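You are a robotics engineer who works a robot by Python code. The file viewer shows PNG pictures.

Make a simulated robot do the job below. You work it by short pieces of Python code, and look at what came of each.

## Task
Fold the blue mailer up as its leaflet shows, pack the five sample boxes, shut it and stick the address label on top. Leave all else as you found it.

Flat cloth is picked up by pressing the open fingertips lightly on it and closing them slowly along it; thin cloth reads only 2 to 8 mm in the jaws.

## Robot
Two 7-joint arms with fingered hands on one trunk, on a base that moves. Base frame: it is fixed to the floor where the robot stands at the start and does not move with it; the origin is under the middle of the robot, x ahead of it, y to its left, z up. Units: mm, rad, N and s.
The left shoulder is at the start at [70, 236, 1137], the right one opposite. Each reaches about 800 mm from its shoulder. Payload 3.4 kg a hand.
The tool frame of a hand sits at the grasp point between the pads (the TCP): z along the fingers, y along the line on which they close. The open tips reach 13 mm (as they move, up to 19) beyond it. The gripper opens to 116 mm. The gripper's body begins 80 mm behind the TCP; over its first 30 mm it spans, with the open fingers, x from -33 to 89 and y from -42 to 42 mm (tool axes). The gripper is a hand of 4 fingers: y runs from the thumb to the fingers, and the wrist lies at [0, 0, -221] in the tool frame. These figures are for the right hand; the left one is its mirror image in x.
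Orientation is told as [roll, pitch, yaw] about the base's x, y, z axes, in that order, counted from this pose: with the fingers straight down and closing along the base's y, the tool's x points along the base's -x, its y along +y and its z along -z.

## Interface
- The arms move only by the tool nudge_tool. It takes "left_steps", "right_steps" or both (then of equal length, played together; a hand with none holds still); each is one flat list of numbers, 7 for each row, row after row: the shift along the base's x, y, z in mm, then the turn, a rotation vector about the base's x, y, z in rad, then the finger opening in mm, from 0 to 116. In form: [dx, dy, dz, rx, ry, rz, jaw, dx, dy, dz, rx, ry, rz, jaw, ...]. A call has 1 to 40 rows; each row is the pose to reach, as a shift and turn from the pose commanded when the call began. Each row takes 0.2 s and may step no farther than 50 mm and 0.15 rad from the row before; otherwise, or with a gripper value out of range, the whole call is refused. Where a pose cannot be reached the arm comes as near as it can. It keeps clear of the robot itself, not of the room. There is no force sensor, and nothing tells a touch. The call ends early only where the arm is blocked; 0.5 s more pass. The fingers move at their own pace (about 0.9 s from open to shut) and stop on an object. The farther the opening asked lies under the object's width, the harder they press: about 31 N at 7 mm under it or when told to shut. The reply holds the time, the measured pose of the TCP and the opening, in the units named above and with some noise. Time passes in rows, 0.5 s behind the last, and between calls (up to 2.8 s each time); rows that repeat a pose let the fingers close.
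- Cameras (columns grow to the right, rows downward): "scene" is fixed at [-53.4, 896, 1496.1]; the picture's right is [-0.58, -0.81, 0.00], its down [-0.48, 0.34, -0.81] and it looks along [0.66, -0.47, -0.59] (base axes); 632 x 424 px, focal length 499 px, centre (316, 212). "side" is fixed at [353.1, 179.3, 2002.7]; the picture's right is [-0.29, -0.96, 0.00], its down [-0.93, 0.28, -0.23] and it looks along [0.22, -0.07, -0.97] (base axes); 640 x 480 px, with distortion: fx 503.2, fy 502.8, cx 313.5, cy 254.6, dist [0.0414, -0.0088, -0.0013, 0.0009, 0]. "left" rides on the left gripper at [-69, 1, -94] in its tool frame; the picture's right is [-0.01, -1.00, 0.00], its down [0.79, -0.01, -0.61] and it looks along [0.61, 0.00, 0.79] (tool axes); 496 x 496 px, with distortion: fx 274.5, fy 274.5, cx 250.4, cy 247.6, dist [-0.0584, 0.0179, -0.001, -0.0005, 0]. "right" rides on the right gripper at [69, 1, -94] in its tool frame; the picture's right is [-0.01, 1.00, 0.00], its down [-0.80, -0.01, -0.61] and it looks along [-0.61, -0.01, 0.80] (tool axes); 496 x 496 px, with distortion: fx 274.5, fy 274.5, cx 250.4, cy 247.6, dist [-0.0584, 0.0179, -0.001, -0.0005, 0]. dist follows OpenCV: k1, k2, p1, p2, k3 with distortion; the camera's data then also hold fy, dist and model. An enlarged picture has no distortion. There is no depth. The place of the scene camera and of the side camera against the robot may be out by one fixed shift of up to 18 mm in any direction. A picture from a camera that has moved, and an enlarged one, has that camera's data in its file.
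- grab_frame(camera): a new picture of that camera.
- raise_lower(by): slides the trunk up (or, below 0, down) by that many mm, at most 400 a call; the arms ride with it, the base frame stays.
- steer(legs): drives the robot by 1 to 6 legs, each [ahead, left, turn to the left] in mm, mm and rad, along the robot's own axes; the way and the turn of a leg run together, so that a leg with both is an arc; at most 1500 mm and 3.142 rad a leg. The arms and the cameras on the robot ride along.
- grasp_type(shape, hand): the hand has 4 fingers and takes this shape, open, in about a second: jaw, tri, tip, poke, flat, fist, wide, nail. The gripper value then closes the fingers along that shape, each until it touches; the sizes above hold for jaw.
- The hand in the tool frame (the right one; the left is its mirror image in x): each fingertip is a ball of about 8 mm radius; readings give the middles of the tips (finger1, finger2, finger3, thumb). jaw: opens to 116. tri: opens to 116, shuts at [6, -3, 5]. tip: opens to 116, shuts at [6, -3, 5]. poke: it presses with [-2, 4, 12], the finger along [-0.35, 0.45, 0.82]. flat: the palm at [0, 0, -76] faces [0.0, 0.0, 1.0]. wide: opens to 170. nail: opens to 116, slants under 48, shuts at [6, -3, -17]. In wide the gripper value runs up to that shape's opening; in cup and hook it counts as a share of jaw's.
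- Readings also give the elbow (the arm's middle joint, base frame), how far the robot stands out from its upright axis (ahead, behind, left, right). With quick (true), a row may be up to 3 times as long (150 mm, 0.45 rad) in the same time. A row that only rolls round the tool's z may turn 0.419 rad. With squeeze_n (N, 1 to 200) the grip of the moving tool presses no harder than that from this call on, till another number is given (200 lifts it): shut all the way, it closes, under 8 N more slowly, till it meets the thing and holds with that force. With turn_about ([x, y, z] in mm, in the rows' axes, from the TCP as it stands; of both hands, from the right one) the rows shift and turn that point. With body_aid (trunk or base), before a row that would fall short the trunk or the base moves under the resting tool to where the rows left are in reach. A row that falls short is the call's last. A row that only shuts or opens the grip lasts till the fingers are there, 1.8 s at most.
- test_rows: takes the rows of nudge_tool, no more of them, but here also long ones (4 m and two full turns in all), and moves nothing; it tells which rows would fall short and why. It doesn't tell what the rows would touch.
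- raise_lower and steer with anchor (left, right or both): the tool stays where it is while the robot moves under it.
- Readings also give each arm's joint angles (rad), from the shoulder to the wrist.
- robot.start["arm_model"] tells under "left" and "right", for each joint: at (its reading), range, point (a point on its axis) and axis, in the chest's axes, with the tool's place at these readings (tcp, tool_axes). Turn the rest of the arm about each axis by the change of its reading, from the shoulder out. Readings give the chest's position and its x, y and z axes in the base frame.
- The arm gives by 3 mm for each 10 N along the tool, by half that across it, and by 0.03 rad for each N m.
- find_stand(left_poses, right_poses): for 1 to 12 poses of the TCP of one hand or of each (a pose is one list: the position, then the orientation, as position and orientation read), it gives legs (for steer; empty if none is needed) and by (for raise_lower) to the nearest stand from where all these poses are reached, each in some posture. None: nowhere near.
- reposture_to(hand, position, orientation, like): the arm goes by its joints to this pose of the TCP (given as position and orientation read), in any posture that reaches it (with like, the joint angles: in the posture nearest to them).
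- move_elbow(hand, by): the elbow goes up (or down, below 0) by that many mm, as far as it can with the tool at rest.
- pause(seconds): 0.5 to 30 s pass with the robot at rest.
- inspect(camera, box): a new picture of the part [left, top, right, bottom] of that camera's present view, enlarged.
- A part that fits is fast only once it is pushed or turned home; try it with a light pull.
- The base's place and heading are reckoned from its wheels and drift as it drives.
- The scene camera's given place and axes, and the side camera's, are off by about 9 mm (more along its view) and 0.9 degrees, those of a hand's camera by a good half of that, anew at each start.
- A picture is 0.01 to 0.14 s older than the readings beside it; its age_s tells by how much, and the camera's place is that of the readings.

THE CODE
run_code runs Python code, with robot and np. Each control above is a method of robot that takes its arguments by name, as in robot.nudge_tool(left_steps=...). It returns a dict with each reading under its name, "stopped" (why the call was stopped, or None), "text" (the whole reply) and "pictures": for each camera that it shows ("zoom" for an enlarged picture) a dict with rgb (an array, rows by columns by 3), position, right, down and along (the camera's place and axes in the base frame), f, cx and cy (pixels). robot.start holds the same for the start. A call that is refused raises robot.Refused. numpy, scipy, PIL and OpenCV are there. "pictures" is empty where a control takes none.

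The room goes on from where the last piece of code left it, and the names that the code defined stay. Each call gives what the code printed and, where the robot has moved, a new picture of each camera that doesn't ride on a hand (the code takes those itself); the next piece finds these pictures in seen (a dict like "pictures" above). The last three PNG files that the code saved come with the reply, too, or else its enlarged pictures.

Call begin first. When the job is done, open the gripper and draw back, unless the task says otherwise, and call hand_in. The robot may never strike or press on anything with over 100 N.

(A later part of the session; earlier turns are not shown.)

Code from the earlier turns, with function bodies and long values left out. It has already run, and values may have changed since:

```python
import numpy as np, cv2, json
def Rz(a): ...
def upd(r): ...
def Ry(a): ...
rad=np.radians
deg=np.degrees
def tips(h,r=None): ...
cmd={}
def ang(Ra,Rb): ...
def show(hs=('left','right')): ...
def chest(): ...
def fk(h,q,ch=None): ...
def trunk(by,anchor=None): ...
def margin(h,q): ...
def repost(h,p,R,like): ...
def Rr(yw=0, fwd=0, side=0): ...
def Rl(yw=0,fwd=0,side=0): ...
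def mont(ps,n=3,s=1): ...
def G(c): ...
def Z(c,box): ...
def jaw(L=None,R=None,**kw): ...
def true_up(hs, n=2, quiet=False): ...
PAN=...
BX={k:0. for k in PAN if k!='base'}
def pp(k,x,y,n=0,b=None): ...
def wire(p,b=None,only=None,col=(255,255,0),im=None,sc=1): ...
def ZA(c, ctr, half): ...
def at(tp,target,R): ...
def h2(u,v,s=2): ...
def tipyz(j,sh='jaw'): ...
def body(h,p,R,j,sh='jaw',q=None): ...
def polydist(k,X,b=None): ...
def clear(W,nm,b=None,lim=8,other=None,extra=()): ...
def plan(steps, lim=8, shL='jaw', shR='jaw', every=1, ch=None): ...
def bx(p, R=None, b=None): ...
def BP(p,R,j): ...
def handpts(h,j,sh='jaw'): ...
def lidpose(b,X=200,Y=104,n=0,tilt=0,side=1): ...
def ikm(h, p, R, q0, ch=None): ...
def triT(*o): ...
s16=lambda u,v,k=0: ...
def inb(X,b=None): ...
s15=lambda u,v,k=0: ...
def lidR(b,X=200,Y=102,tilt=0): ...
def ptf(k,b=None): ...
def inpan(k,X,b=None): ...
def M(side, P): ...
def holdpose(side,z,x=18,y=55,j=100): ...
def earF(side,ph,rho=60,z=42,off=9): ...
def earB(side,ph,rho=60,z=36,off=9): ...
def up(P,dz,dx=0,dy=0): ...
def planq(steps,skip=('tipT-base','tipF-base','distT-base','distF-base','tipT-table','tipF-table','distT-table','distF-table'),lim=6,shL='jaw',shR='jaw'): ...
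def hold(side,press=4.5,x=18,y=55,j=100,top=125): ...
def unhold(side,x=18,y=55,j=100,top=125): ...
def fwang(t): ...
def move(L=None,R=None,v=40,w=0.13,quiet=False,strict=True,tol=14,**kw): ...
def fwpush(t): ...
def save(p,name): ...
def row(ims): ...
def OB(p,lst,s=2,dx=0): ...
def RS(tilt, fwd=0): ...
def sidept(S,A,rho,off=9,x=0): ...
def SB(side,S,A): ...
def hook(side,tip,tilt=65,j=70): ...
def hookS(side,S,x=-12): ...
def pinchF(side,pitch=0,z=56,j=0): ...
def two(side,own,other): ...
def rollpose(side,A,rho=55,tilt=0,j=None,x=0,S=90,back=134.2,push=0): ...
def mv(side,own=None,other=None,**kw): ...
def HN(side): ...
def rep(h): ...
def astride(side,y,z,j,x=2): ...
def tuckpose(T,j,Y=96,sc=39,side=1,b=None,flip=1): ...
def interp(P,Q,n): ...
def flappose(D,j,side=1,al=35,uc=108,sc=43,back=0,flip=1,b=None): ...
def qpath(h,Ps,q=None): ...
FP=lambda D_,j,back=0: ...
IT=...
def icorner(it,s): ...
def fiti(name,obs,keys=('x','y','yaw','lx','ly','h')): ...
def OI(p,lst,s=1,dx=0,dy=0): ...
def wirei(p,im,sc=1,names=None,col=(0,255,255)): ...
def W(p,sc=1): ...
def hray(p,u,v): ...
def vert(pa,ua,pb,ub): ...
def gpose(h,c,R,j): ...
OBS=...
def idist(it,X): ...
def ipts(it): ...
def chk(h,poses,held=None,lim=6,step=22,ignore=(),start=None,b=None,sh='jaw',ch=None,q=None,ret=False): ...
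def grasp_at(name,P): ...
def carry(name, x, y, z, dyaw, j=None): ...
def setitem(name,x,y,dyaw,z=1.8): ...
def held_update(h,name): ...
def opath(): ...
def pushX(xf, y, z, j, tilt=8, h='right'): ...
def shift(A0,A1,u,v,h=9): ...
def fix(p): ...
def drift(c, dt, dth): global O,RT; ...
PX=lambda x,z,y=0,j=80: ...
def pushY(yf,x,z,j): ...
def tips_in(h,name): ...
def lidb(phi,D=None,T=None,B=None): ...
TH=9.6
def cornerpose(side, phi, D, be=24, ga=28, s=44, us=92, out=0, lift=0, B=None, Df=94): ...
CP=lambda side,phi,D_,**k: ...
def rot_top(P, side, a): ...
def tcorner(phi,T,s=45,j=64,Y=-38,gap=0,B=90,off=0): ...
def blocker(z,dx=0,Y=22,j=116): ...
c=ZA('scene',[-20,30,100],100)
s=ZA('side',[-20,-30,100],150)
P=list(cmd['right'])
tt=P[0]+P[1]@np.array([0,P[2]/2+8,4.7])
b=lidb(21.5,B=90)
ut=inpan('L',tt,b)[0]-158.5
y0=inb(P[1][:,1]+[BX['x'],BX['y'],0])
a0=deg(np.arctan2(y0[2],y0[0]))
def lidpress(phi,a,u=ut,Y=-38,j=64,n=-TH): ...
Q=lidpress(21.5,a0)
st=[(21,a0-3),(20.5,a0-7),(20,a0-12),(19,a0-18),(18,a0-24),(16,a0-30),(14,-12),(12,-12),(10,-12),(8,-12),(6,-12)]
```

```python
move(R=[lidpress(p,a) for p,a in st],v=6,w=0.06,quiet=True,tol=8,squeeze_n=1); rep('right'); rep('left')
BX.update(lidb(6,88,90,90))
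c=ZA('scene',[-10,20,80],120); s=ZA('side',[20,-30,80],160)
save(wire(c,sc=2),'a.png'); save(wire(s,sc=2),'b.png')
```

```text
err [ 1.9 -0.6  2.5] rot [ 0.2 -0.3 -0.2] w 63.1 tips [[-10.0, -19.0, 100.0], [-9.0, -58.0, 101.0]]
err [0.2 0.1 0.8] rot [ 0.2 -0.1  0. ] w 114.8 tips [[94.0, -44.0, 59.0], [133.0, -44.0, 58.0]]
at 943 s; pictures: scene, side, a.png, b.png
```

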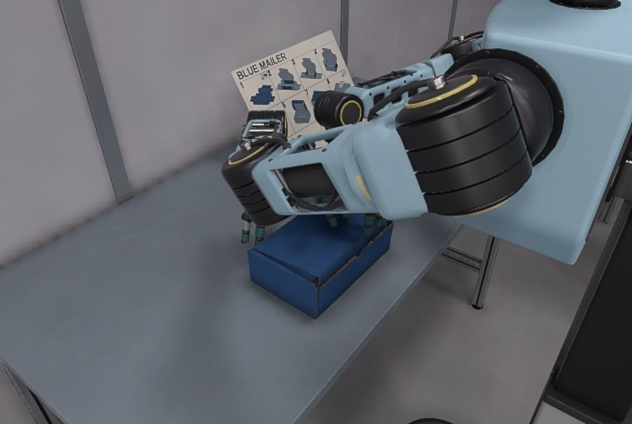

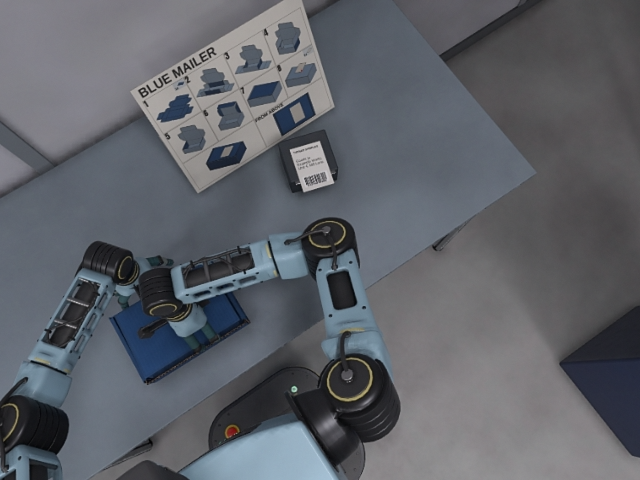

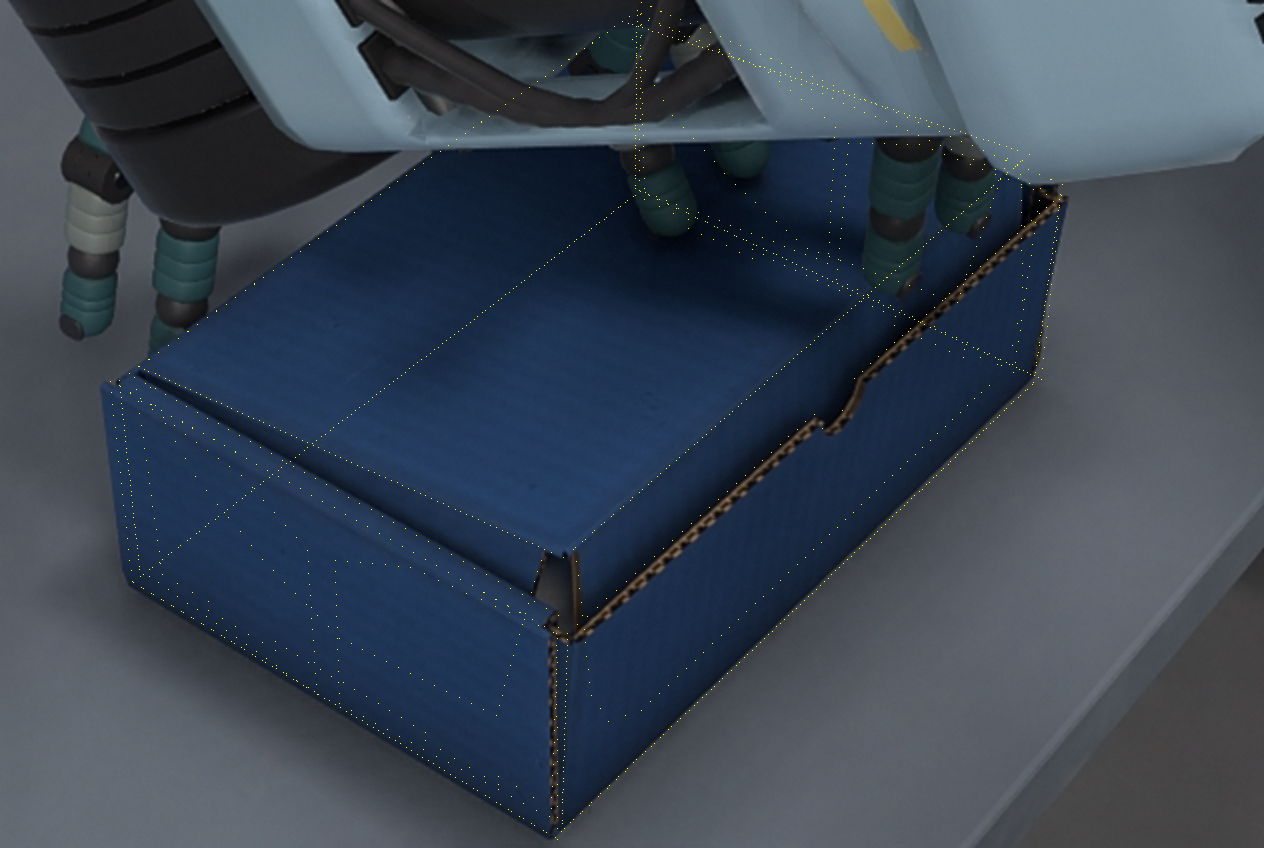

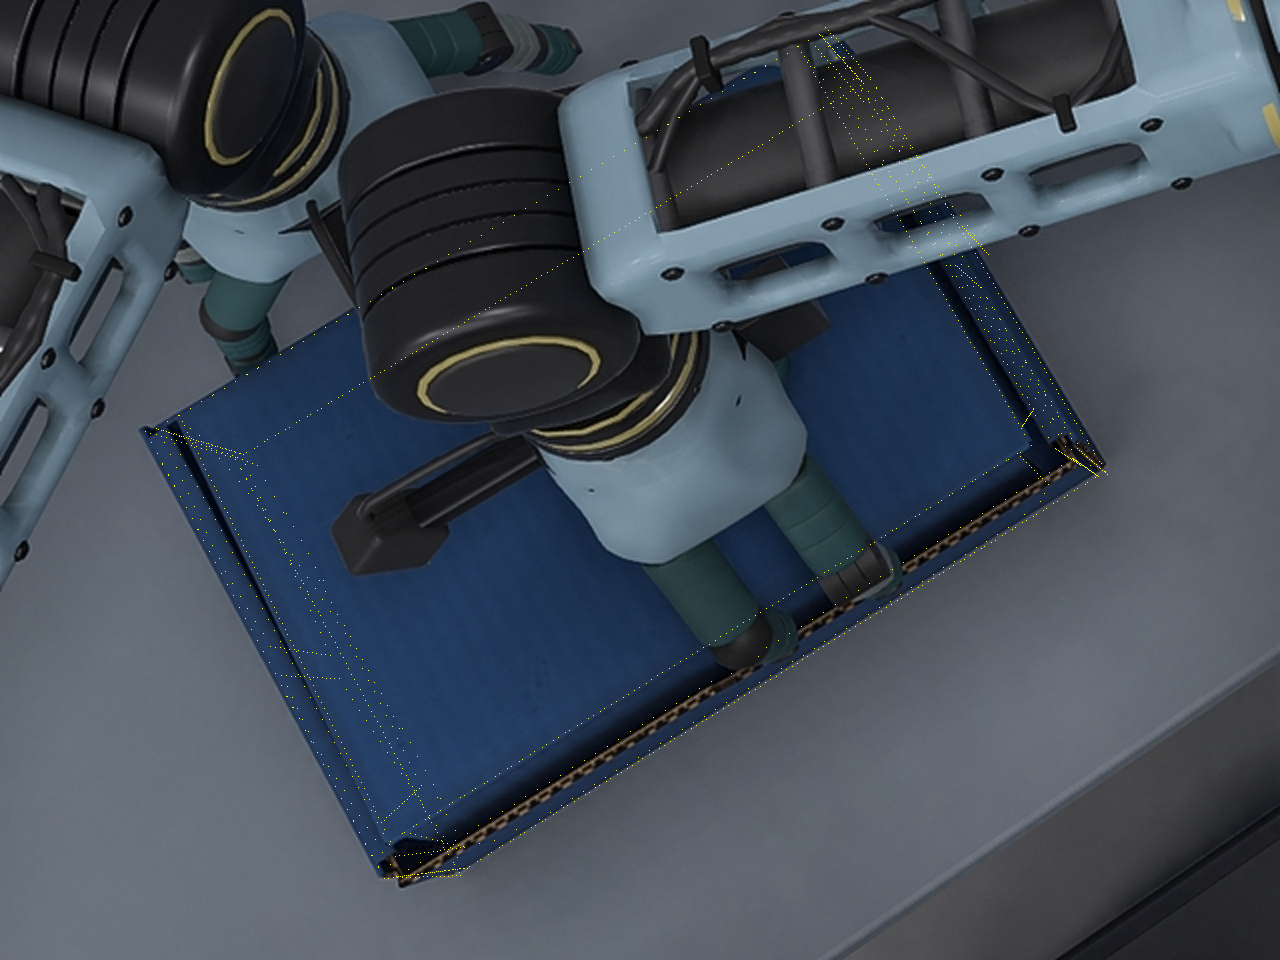

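```python
move(R=[lidpress(p,-10) for p in (4.5,3,1.5,0,-1,-2)],v=4,w=0.06,quiet=True,tol=8,squeeze_n=1); rep('right'); rep('left')
BX.update(lidb(0,88,88,90))
c=ZA('scene',[-10,20,80],120); s=ZA('side',[20,-30,80],160)
save(wire(c,sc=2),'a.png')
```

```text
err [1.1 0.5 0.9] rot [ 0.3 -0.3 -0.3] w 63.7 tips [[-10.0, -19.0, 85.0], [-11.0, -57.0, 84.0]]
err [0.1 0.2 0.9] rot [ 0.2 -0.1  0. ] w 114.8 tips [[94.0, -44.0, 59.0], [133.0, -44.0, 58.0]]
at 945 s; pictures: scene, side, a.png
```

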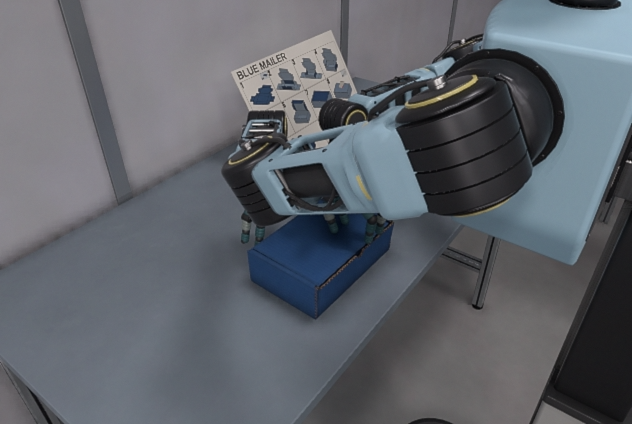

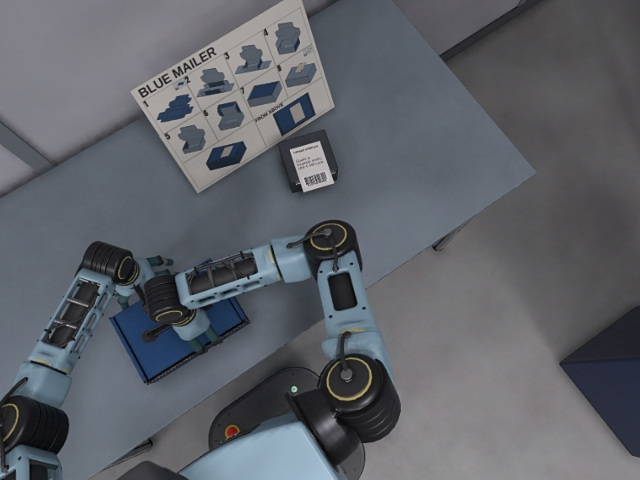

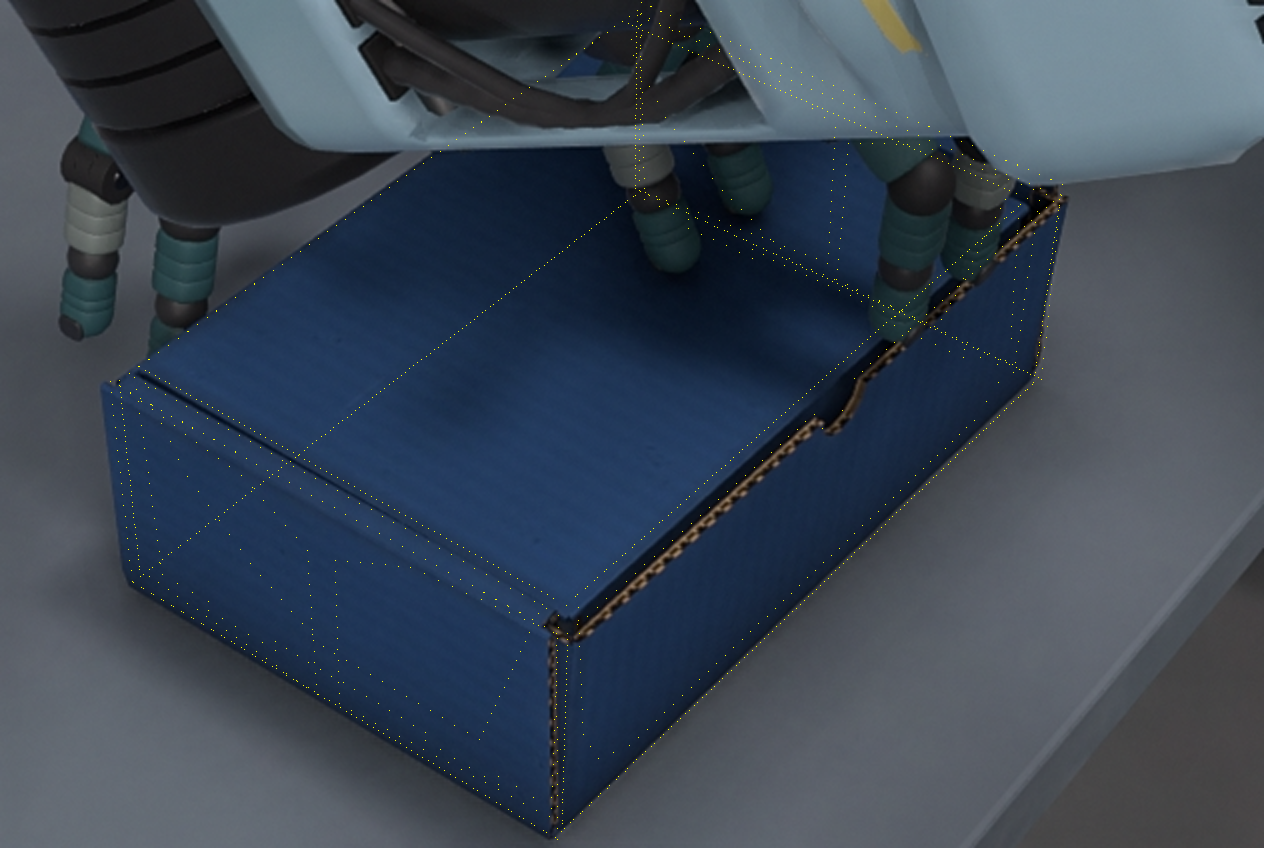

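```python
P=list(cmd['right'])
move(R=[up(P,8)],v=2,quiet=True); move(R=[up(P,30)],v=8,quiet=True)
c0=ZA('scene',[-10,20,80],120)
move(L=[blocker(58,18),blocker(135,20),BP((100,250,135),Rl(0),116)],v=25,quiet=True)
move(R=[BP((-10,-240,150),Rr(-45),64)],v=25,quiet=True)
upd(robot.pause(seconds=3))
c=ZA('scene',[20,0,60],140); s=ZA('side',[37,-30,80],160)
save(row([c0,c]),'a.png'); save(wire(s,sc=2),'b.png')
```

```text
at 957 s; pictures: scene, side, a.png, b.png
```

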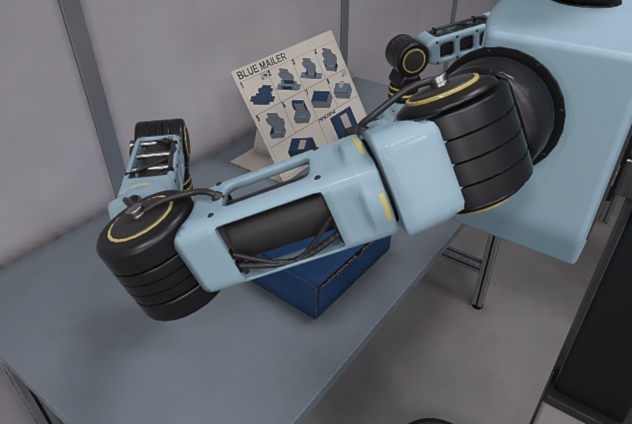

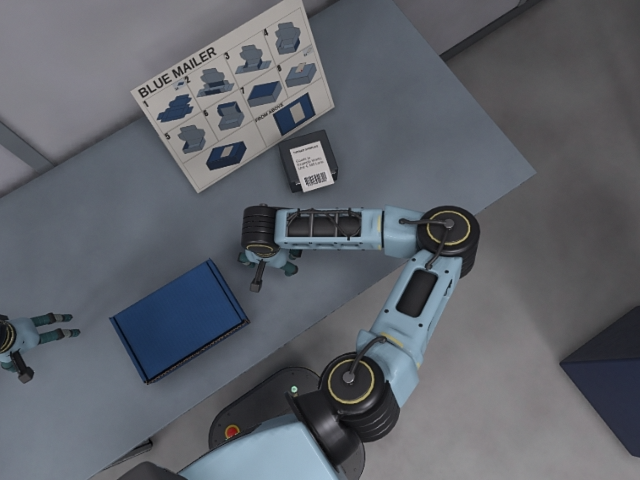

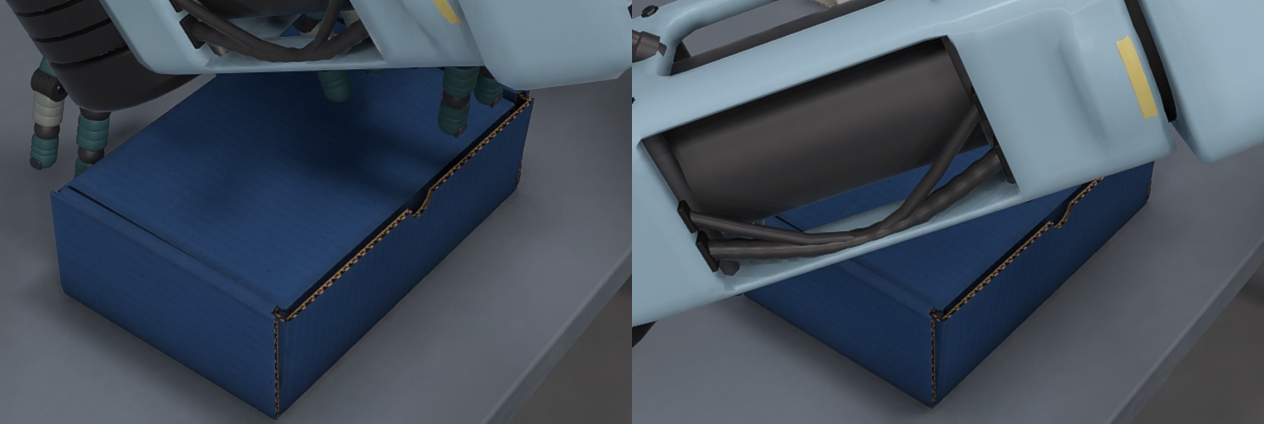

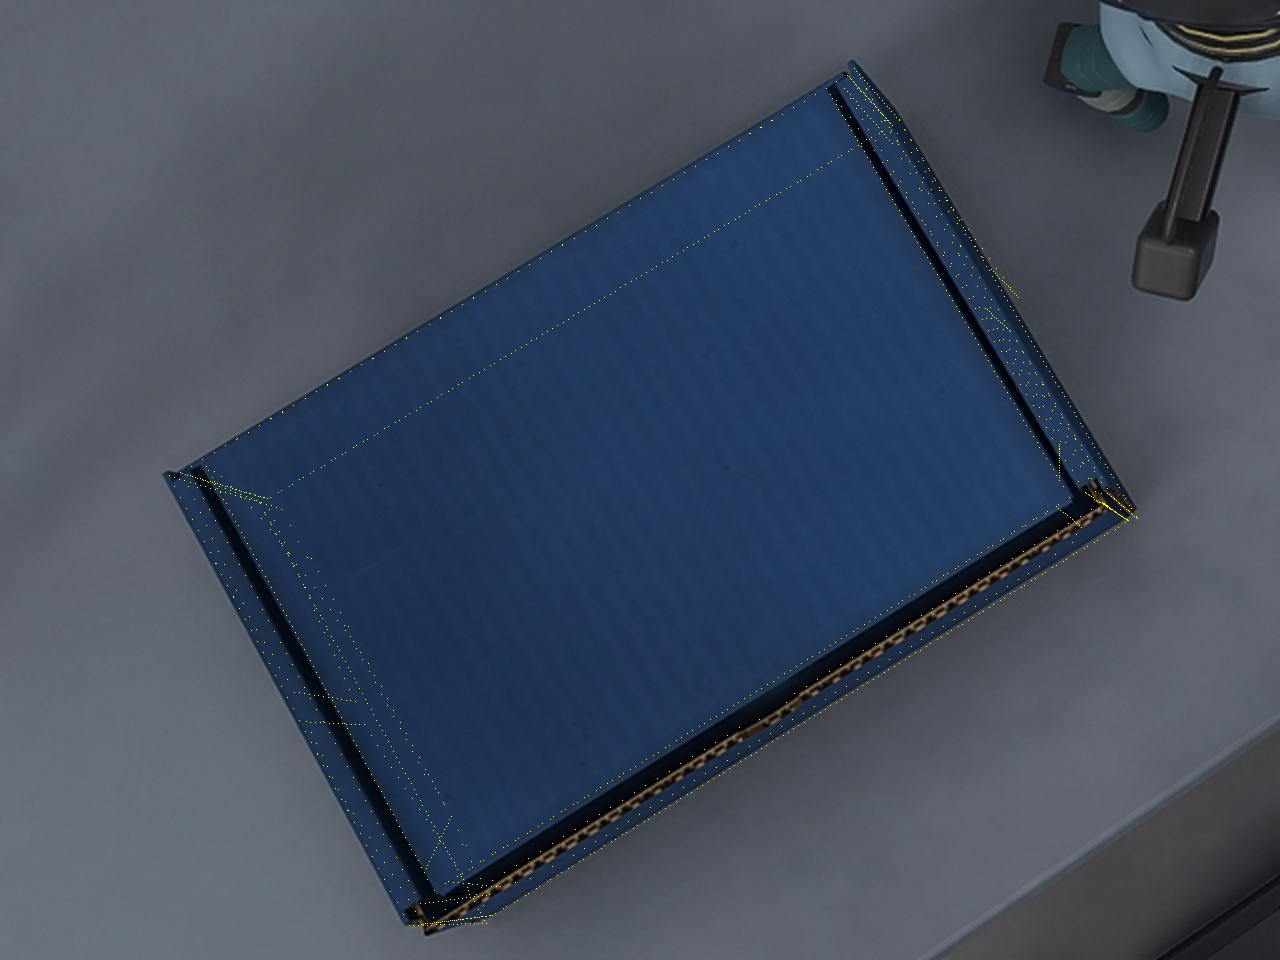

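```python
BX.update(lidb(-0.8,88,86,89.7)); BX['F']=87.2
for k in list(IT): OBS.pop(k,None)
IT_packed=dict(IT); IT.clear()
P=[((20,-400,150),Rr(-12,10),116),((40,-470,135),Rr(-12,20),116)]
chk('right',P,lim=20); move(R=P,v=30)
r=G('right'); s=ZA('side',[200,-490,70],110); c=ZA('scene',[200,-490,60],110)
save(row([cv2.resize(np.asarray(r['rgb']),None,fx=2,fy=2,interpolation=cv2.INTER_CUBIC)]),'a.png'); save(mont([s,c],2,1.5),'b.png')
```

```text
0 e0 m0.38 q7 -0.7 {}
1 e0 m0.44 q7 -0.8 {}
right p [  37.6 -469.1  136.2] err [-2.4  0.9  1.2] rot [ 0.5  0.4 -0.1] w 115.2 q [ 0.91  1.68 -1.44  1.98  1.16 -0.78 -0.85] elb [-292. -517.  497.]
at 960 s; pictures: scene, side, a.png, b.png
```

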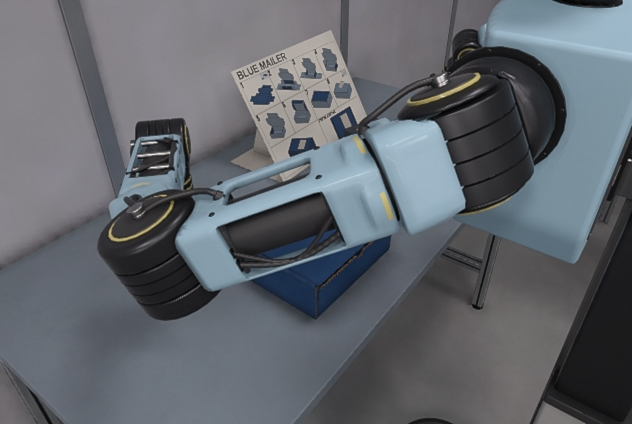

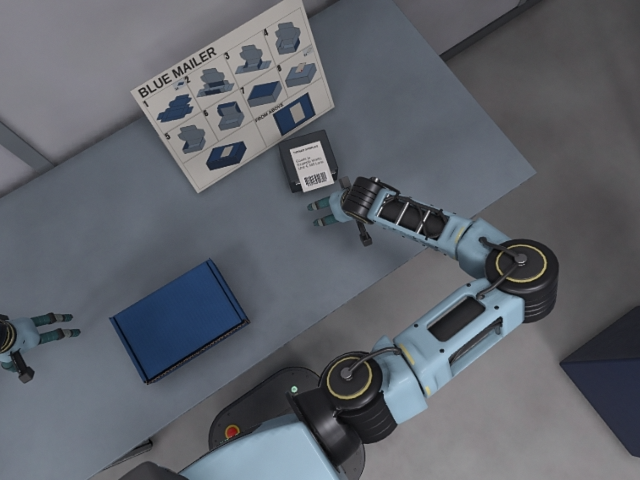

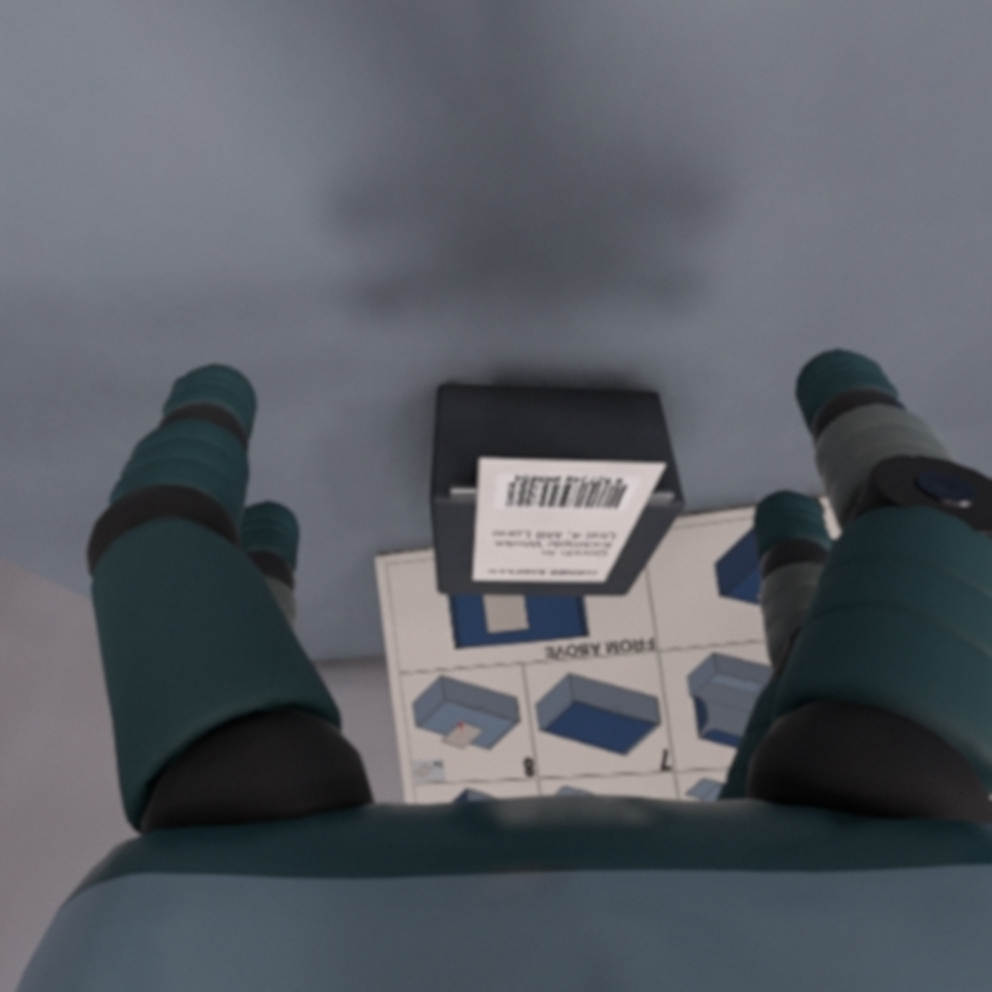

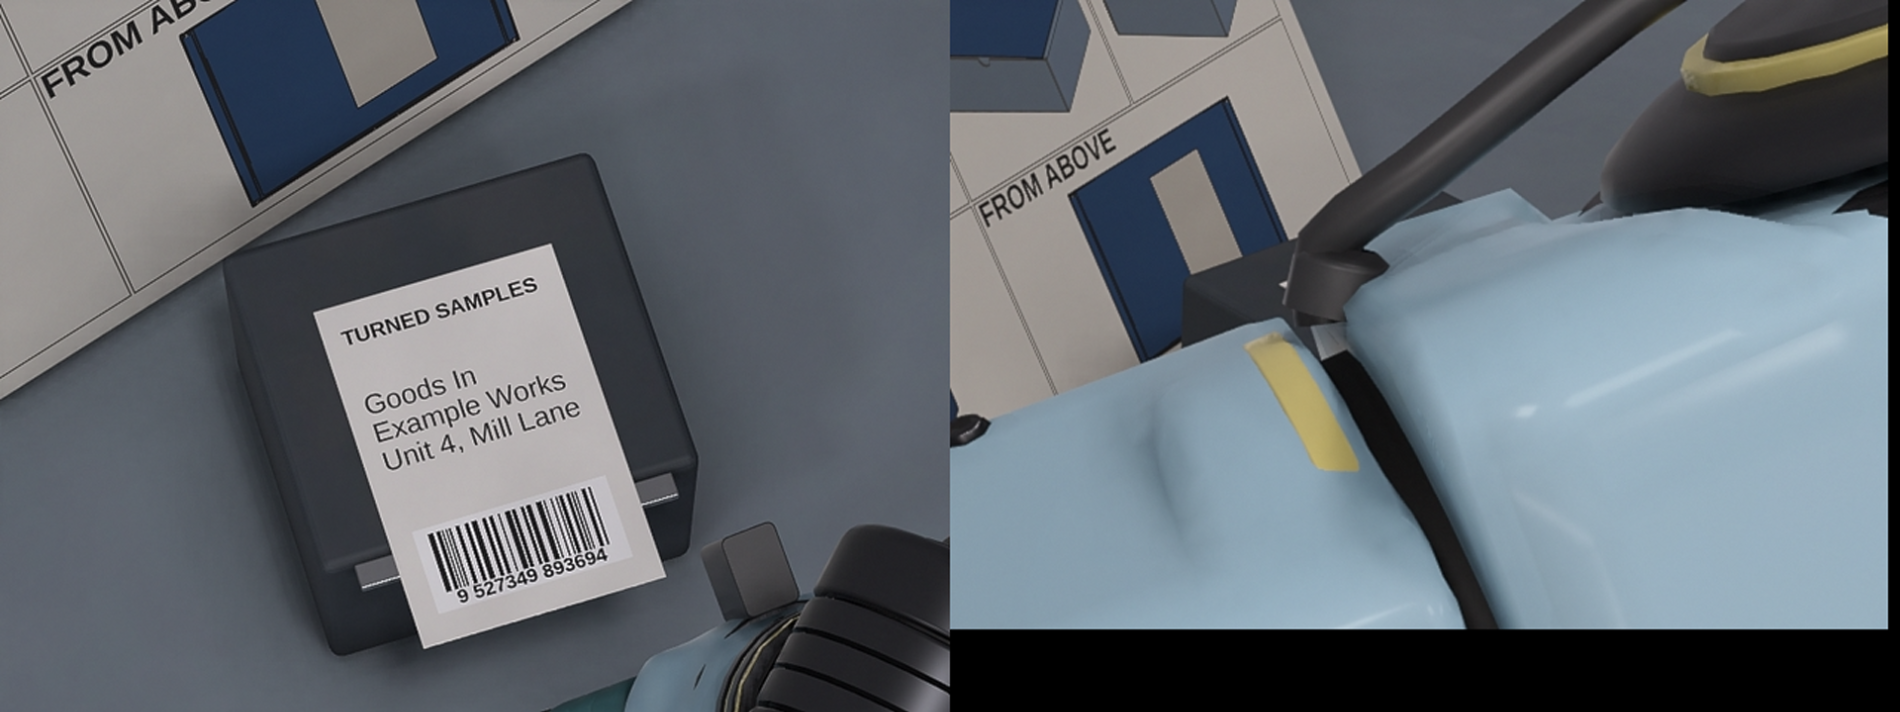

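```python
S4=1900/1280
pairs={'BL':((313,312),(612,584)),'BR':((551,243),(473,580)),'FR':((666,576),(478,457)),'FL':((424,649),(666,464)),'lipL':((361,589),(673,493)),'lipR':((678,494),(450,489)),'prnTFR':((696,463),(430,500)),'prnBFL':((336,655),(658,393)),'prnBFR':((688,553),(439,384)),'prnTBR':((593,154),(438,592)),'prnTBL':((225,259),(627,595))}
LP={}
for k,(a,b_) in pairs.items():
    LP[k],e=triT((s,*h2(*a,S4)),(r,*h2(*b_,2))); print(k,LP[k],e)
print(np.linalg.norm(LP['BL']-LP['FL']),np.linalg.norm(LP['BR']-LP['FR']),np.linalg.norm(LP['FL']-LP['FR']),np.linalg.norm(LP['BL']-LP['BR']))
```

```text
BL [ 236.1 -454.2   80. ] 0.9
BR [ 215.6 -529.1   77.3] 1.0
FR [ 108.3 -497.4   75. ] 1.4
FL [ 129.9 -424.3   75.6] 0.9
lipL [ 157.  -420.    72.9] 1.0
lipR [ 127.7 -515.2   74.9] 1.2
prnTFR [ 132.3 -525.4   76.1] 1.6
prnBFL [ 167.7 -414.7    2.4] 1.1
prnBFR [ 131.9 -525.4    5.4] 1.0
prnTBR [ 234.2 -556.8   74.1] 0.5
prnTBL [ 268.6 -444.6   73.9] 0.6
110.41652955966329 111.90831068334471 76.2268325460267 77.70167308366021
at 960 s; pictures: none, as the robot has not moved
```

```python
LF=(LP['FL']+LP['FR'])/2; LBk=(LP['BL']+LP['BR'])/2; lyaw=deg(np.arctan2(*(LBk-LF)[[1,0]])); print(LF,lyaw,(LBk-LF))
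OBS['printer']=dict(x=200.5,y=-485.5,yaw=-17,lx=106,ly=117,h=75,z=0)
def labpose(P,yaw,pitch,j,back=0):
    R=Rz(rad(yaw))@Ry(rad(-(90-pitch)))@Rr(-90)
    return (np.array(P,float)-R[:,2]*(4.7+back),R,j)
dirL=Rz(rad(lyaw))@np.array([1,0,0.]); Pp=LF+dirL*11; Pp[2]=75.8
A=((20,-440,130),Rz(rad(lyaw))@Ry(rad(-40))@Rr(-60),40)
path=[A,labpose(Pp+[0,0,25],lyaw,15,40,back=50),labpose(Pp,lyaw,5,36,back=35),labpose(Pp,lyaw,5,30)]
q=chk('right',path,lim=12,ret=True); print(q.round(2))
path2=[labpose(Pp-dirL*40+[0,0,30],lyaw,5,0),labpose((50,-300,160),-8,20,0),labpose(bx((-44,0,150)),-2,32,0),labpose(bx((-44,0,98)),-2,32,0)]
q=chk('right',path2,lim=12,start=path[-1],q=q,ret=True); print(q.round(2),fk('right',q)[2].round(0))
```

```text
[ 119.1  -460.85   75.3 ] -16.094151376759502 [106.75 -30.8    3.35]
0 e0 m0.28 q7 1.1 {}
1 e0 m0.34 q7 2.5 {}
2 e0 m0.49 q7 2.5 {}
3 e0 m0.48 q7 2.5 {}
[-0.21  0.83 -0.48  1.41 -1.56 -0.75  2.52]
0 e0 m0.52 q7 2.4 {}
1 e0 m0.22 q7 1.8 {}
2 e0 m0.18 q7 1.1 {}
3 e0 m0.44 q7 1.3 {'distT-F': 5, 'tipT-L': 9, 'distT-L': 7, 'distT-T': 7}
[-0.21  0.27 -1.08  1.96 -1.01 -1.23  1.27] [[-293. -178.  495.]
 [-294. -245.  495.]
 [-310. -267.  418.]
 [-337. -292.  228.]
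 [-294. -204.  205.]
 [-198.  -21.  218.]
 [-152.  -23.  189.]]
at 960 s; pictures: none, as the robot has not moved
```

```python
keys=[labpose(Pp,lyaw,5,36,back=45),labpose(Pp,lyaw,5,0),labpose(Pp-dirL*40+[0,0,30],lyaw,5,0),labpose((50,-300,150),-8,20,0),labpose(bx((-44,0,150)),-2,32,0),labpose(bx((-44,0,98)),-2,32,0)]
for back,dz in ((0,0),(0,80),(100,0),(100,-80)):
    ch=chest(); ch=(ch[0]+np.array([-back,0,dz]),ch[1])
    for seed in ([0.3,0.9,-1.0,1.5,1.5,0.7,-0.5],[0.0,0.9,-1.0,1.5,-1.5,-0.7,2.5]):
        q=np.array(seed); out=[]; mm=9; ee=0; m6=9; cur=keys[0]
        for i,K in enumerate(keys):
            for p,R,j in (interp(cur,K,6) if i else [K,K]):
                q,e=ikm('right',p,R,q,ch); mm=min(mm,margin('right',q)); m6=min(m6,abs(q[5])); ee=max(ee,e)
            cur=K
            if i in (1,3,5): out.append((q.round(1).tolist(),fk('right',q,ch)[2][3].round(-1).tolist()))
        print(back,dz,'e%.0f m%.2f |q6|>%.2f'%(ee,mm,m6)); [print('   ',o) for o in out]
```

```text
0 0 e0 m0.20 |q6|>0.97
    ([0.0, 1.0, -1.0, 1.4, 1.8, 1.0, -0.6], [-270.0, -460.0, 330.0])
    ([-0.2, 1.2, -0.9, 2.3, 2.3, 1.1, -1.2], [-300.0, -500.0, 380.0])
    ([-0.2, 0.3, -1.1, 2.0, 2.2, 1.3, -1.9], [-330.0, -300.0, 230.0])
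0 0 e0 m0.20 |q6|>0.71
    ([-0.2, 0.8, -0.5, 1.4, -1.6, -0.7, 2.5], [-310.0, -440.0, 300.0])
    ([-0.5, 1.0, -0.5, 2.3, -0.9, -0.9, 1.8], [-350.0, -470.0, 350.0])
    ([-0.2, 0.3, -1.1, 2.0, -1.0, -1.2, 1.3], [-340.0, -290.0, 230.0])
0 80 e0 m0.50 |q6|>0.96
    ([0.1, 0.7, -1.0, 0.9, 1.6, 1.0, -0.3], [-250.0, -400.0, 360.0])
    ([-0.2, 1.0, -1.0, 1.9, 2.1, 1.0, -1.1], [-300.0, -470.0, 410.0])
    ([-0.1, 0.3, -1.2, 1.7, 2.1, 1.2, -1.6], [-300.0, -300.0, 310.0])
0 80 e0 m0.16 |q6|>0.83
    ([0.2, 0.7, -1.0, 0.9, -1.6, -1.0, 2.8], [-240.0, -400.0, 360.0])
    ([-0.4, 0.9, -0.6, 1.9, -1.1, -0.9, 1.9], [-350.0, -440.0, 390.0])
    ([-0.2, 0.2, -1.0, 1.7, -1.1, -1.1, 1.5], [-340.0, -280.0, 310.0])
100 0 e0 m0.34 |q6|>0.73
    ([0.3, 0.8, -0.9, 1.1, 1.7, 0.7, -0.6], [-310.0, -420.0, 300.0])
    ([-0.1, 0.9, -0.6, 2.0, 2.5, 0.8, -1.6], [-390.0, -450.0, 310.0])
    ([-0.0, 0.1, -0.9, 1.8, 2.3, 1.1, -2.0], [-380.0, -260.0, 220.0])
100 0 e0 m0.42 |q6|>0.59
    ([0.2, 0.7, -0.7, 1.1, -1.6, -0.6, 2.6], [-330.0, -410.0, 280.0])
    ([-0.1, 0.9, -0.6, 2.0, -0.6, -0.8, 1.5], [-390.0, -450.0, 310.0])
    ([0.1, 0.2, -1.0, 1.8, -0.8, -1.2, 1.2], [-360.0, -280.0, 220.0])
100 -80 e0 m0.10 |q6|>0.70
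    ([0.2, 1.0, -0.8, 1.5, 2.0, 0.7, -0.9], [-340.0, -460.0, 250.0])
    ([0.0, 1.1, -0.6, 2.3, 2.8, 1.0, -1.6], [-370.0, -490.0, 280.0])
    ([-0.0, 0.1, -0.9, 2.0, 2.4, 1.3, -2.2], [-380.0, -250.0, 140.0])
100 -80 e0 m0.20 |q6|>0.71
    ([0.2, 1.0, -0.8, 1.5, -1.1, -0.7, 2.3], [-340.0, -460.0, 260.0])
    ([0.2, 1.2, -0.8, 2.3, -0.4, -1.0, 1.6], [-350.0, -490.0, 310.0])
    ([0.1, 0.2, -1.0, 2.0, -0.7, -1.4, 1.0], [-350.0, -280.0, 150.0])
at 960 s; pictures: none, as the robot has not moved
```

```python
trunk(80); print(chest()[0].round(0))
H=labpose((15,-432,225),lyaw,12,36)
qn,e=ikm('right',H[0],H[1],np.array([0.0,1.0,-1.0,1.6,1.8,1.0,-0.7])); print(qn.round(2),e)
jaw(R=36)
repost('right',H[0],H[1],qn)
path=[labpose(Pp+[0,0,30],lyaw,8,36,back=65),labpose(Pp,lyaw,5,36,back=42)]
chk('right',path,lim=15)
```

```text
[-361.   -9.  576.]
[-0.15  1.48 -1.09  2.08  2.08  1.28 -0.69] 0.008004403479924033
right p [  10.5 -430.5  225.9] err [0. 0. 0.] rot [0. 0. 0.] w 35.0 q [-0.15  1.49 -1.1   2.08  2.08  1.29 -0.68] elb [-288. -513.  528.]
0 e0 m0.53 q7 -0.5 {}
1 e0 m0.90 q7 -0.4 {}
at 966 s; pictures: scene, side
```

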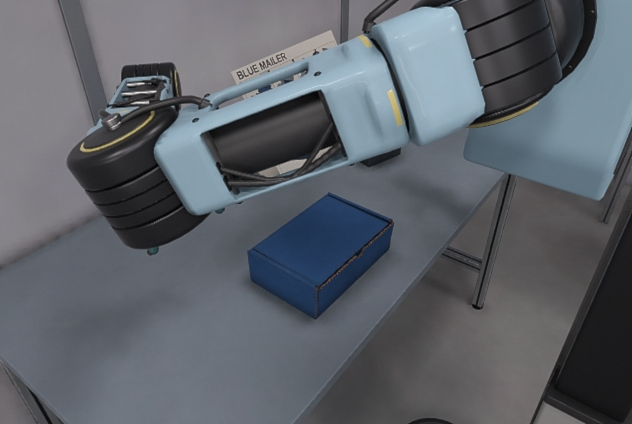

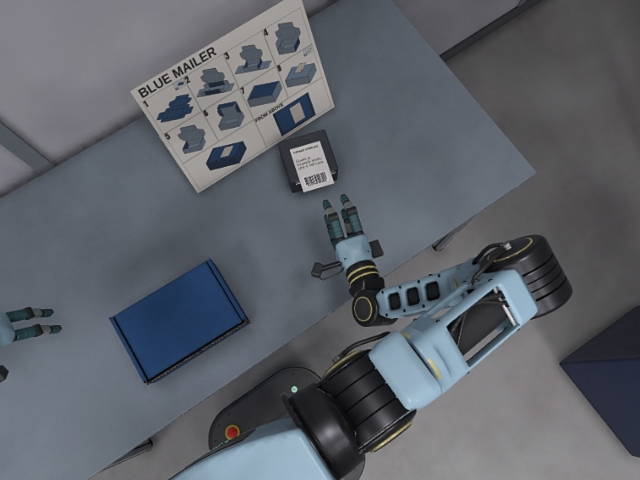

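```python
print(Pp, LF, LP, lyaw, dirL)
print(BX)
print(OBS)
rep('right'); rep('left')
```

```text
[ 129.669 -463.899   75.8  ] [ 119.1  -460.85   75.3 ] {'BL': array([ 236.1, -454.2,   80. ]), 'BR': array([ 215.6, -529.1,   77.3]), 'FR': array([ 108.3, -497.4,   75. ]), 'FL': array([ 129.9, -424.3,   75.6]), 'lipL': array([ 157. , -420. ,   72.9]), 'lipR': array([ 127.7, -515.2,   74.9]), 'prnTFR': array([ 132.3, -525.4,   76.1]), 'prnBFL': array([ 167.7, -414.7,    2.4]), 'prnBFR': array([ 131.9, -525.4,    5.4]), 'prnTBR': array([ 234.2, -556.8,   74.1]), 'prnTBL': array([ 268.6, -444.6,   73.9])} -16.094151376759502 [ 0.961 -0.277  0.   ]
{'F': 87.2, 'B': 89.7, 'L': 91.1, 'T': 86, 'EFl': 85.6, 'EBl': 85.9, 'Dl': 88, 'Sl': 90, 'Rl': 93.60000000000001, 'Il': 86.39999999999999, 'EFr': 90.9, 'EBr': 84.9, 'Dr': 88, 'Sr': 90, 'Rr': 90, 'Ir': 90, 'x': 37.3, 'y': -29.599999999999998, 'yaw': -2.0, 'pitch': 0, 'roll': 0.0, 'z': 0.0}
{'printer': {'x': 200.5, 'y': -485.5, 'yaw': -17, 'lx': 106, 'ly': 117, 'h': 75, 'z': 0}, 'leaf1': {'x': 430, 'y': -434, 'yaw': 0, 'lx': 265, 'ly': 440, 'h': 70, 'z': 0}, 'leaf2': {'x': 450, 'y': -434, 'yaw': 0, 'lx': 220, 'ly': 440, 'h': 170, 'z': 0}, 'leaf3': {'x': 480, 'y': -434, 'yaw': 0, 'lx': 160, 'ly': 440, 'h': 320, 'z': 0}, 'wall': {'x': 630, 'y': 0, 'yaw': 0, 'lx': 100, 'ly': 3000, 'h': 1500, 'z': -500}}
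err [0. 0. 0.] rot [0. 0. 0.] w 35.0 tips [[2.0, -386.0, 250.0], [-7.0, -423.0, 252.0]]
err [-0.   0.3  0.2] rot [0. 0. 0.] w 114.8 tips [[78.0, 182.0, 213.0], [116.0, 182.0, 212.0]]
at 966 s; pictures: none, as the robot has not moved
```

```python
ps=G('scene'); pd=G('side'); pr=G('right')
save(row([np.asarray(ps['rgb']),np.asarray(pd['rgb']),np.asarray(pr['rgb'])]),'a.png')
z1=ZA('side',(170,-475,76),110); save(np.asarray(z1['rgb']),'b.png')
z2=ZA('scene',(170,-475,76),110); save(np.asarray(z2['rgb']),'c.png')
```

```text
at 966 s; pictures: a.png, b.png, c.png
```

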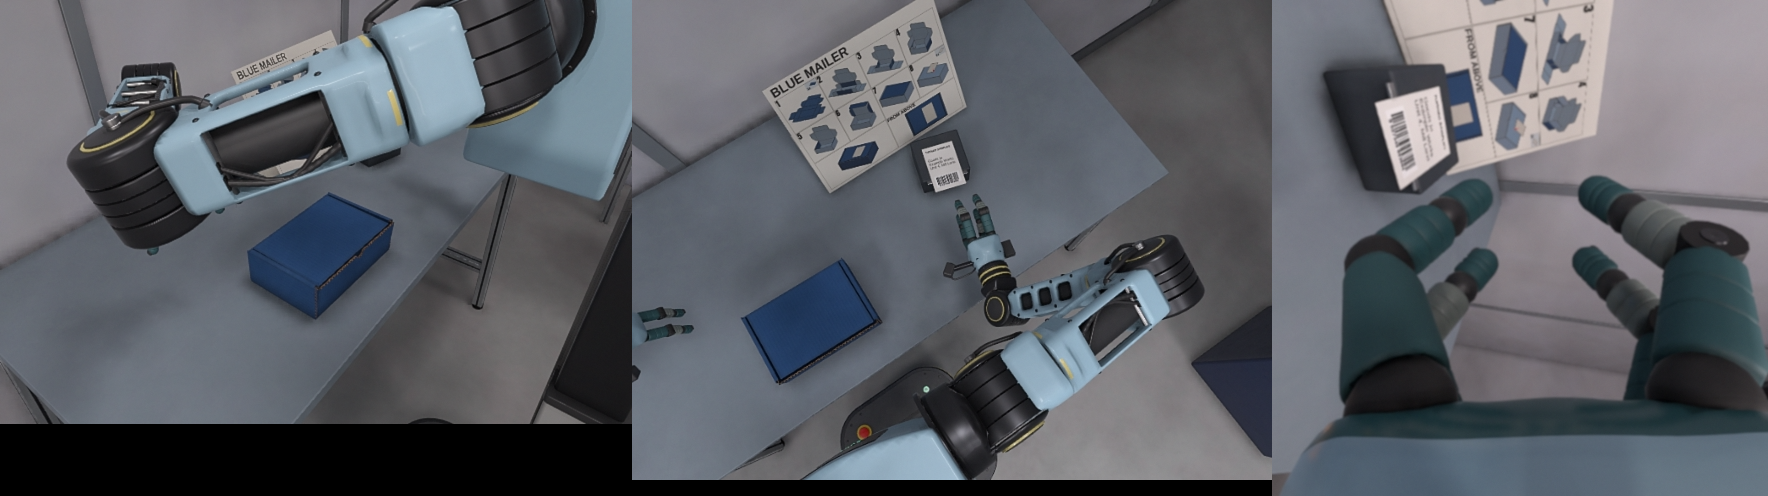

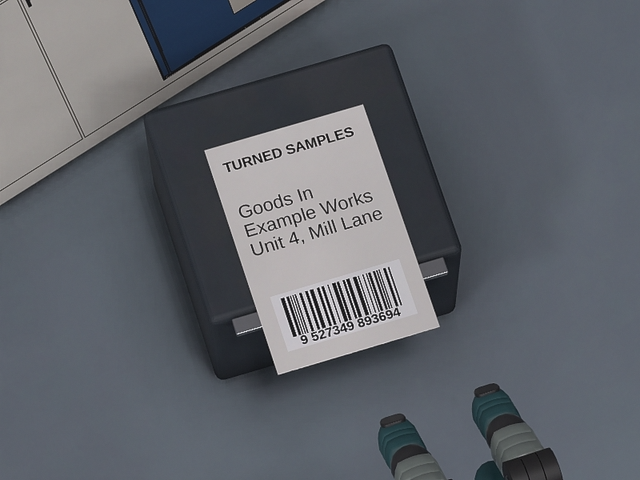

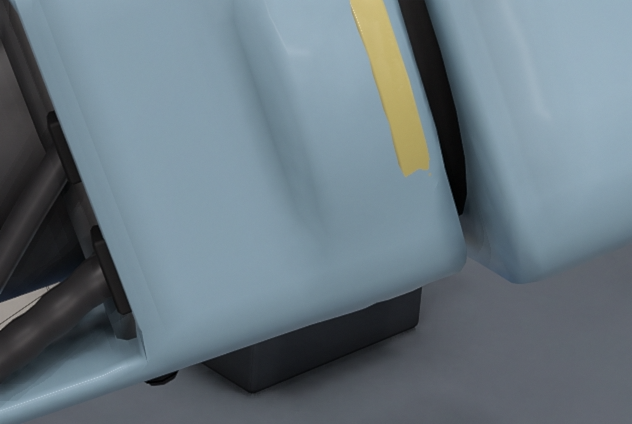

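```python
z=Z('side',[245,40,335,145]); save(np.asarray(z['rgb']),'a.png')
z=Z('side',[130,0,340,200]); save(np.asarray(z['rgb']),'b.png')
z=ZA('side',bx((0,0,80)),150); save(wire(z,only=['T'] if 'T' in PAN else None),'c.png')
print(list(PAN))
```

```text
['base', 'F', 'B', 'L', 'T', 'EFl', 'EBl', 'Dl', 'Sl', 'Rl', 'Il', 'EFr', 'EBr', 'Dr', 'Sr', 'Rr', 'Ir']
at 966 s; pictures: a.png, b.png, c.png
```

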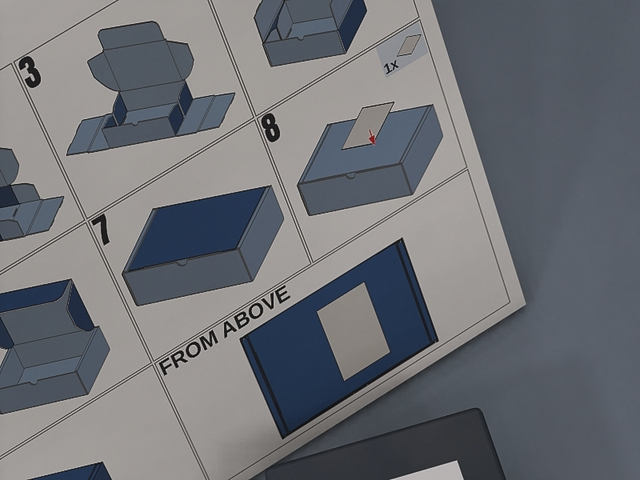

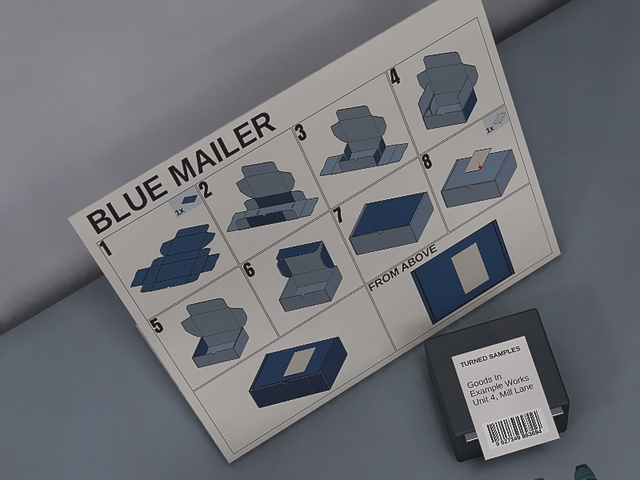

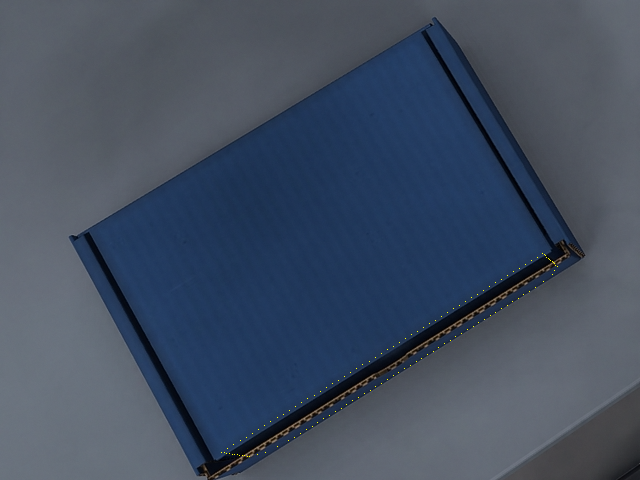

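```python
path=[labpose(Pp+[0,0,30],lyaw,8,36,back=65), labpose(Pp,lyaw,5,36,back=42)]
chk('right',path)
move(R=path,v=30,quiet=True)
true_up('right',1,True); rep('right')
print(tips('right').round(1))
pr=G('right'); save(cv2.resize(np.asarray(pr['rgb']),None,fx=2,fy=2,interpolation=cv2.INTER_CUBIC),'a.png')
z1=ZA('side',(130,-465,76),90); save(np.asarray(z1['rgb']),'b.png')
z2=ZA('right',Pp,50); save(np.asarray(z2['rgb']),'c.png')
```

```text
0 e0 m0.53 q7 -0.5 {}
1 e0 m0.90 q7 -0.4 {}
err [ 0.7 -1.1  0.5] rot [-0.1  0.   0. ] w 35.0 tips [[75.0, -404.0, 106.0], [65.0, -441.0, 107.0]]
[[  98.  -436.2  105.9]
 [  87.1 -472.4  107.4]
 [  82.9 -471.2   54.2]
 [  93.5 -436.1   53.9]]
at 969 s; pictures: scene, side, a.png, b.png, c.png
```

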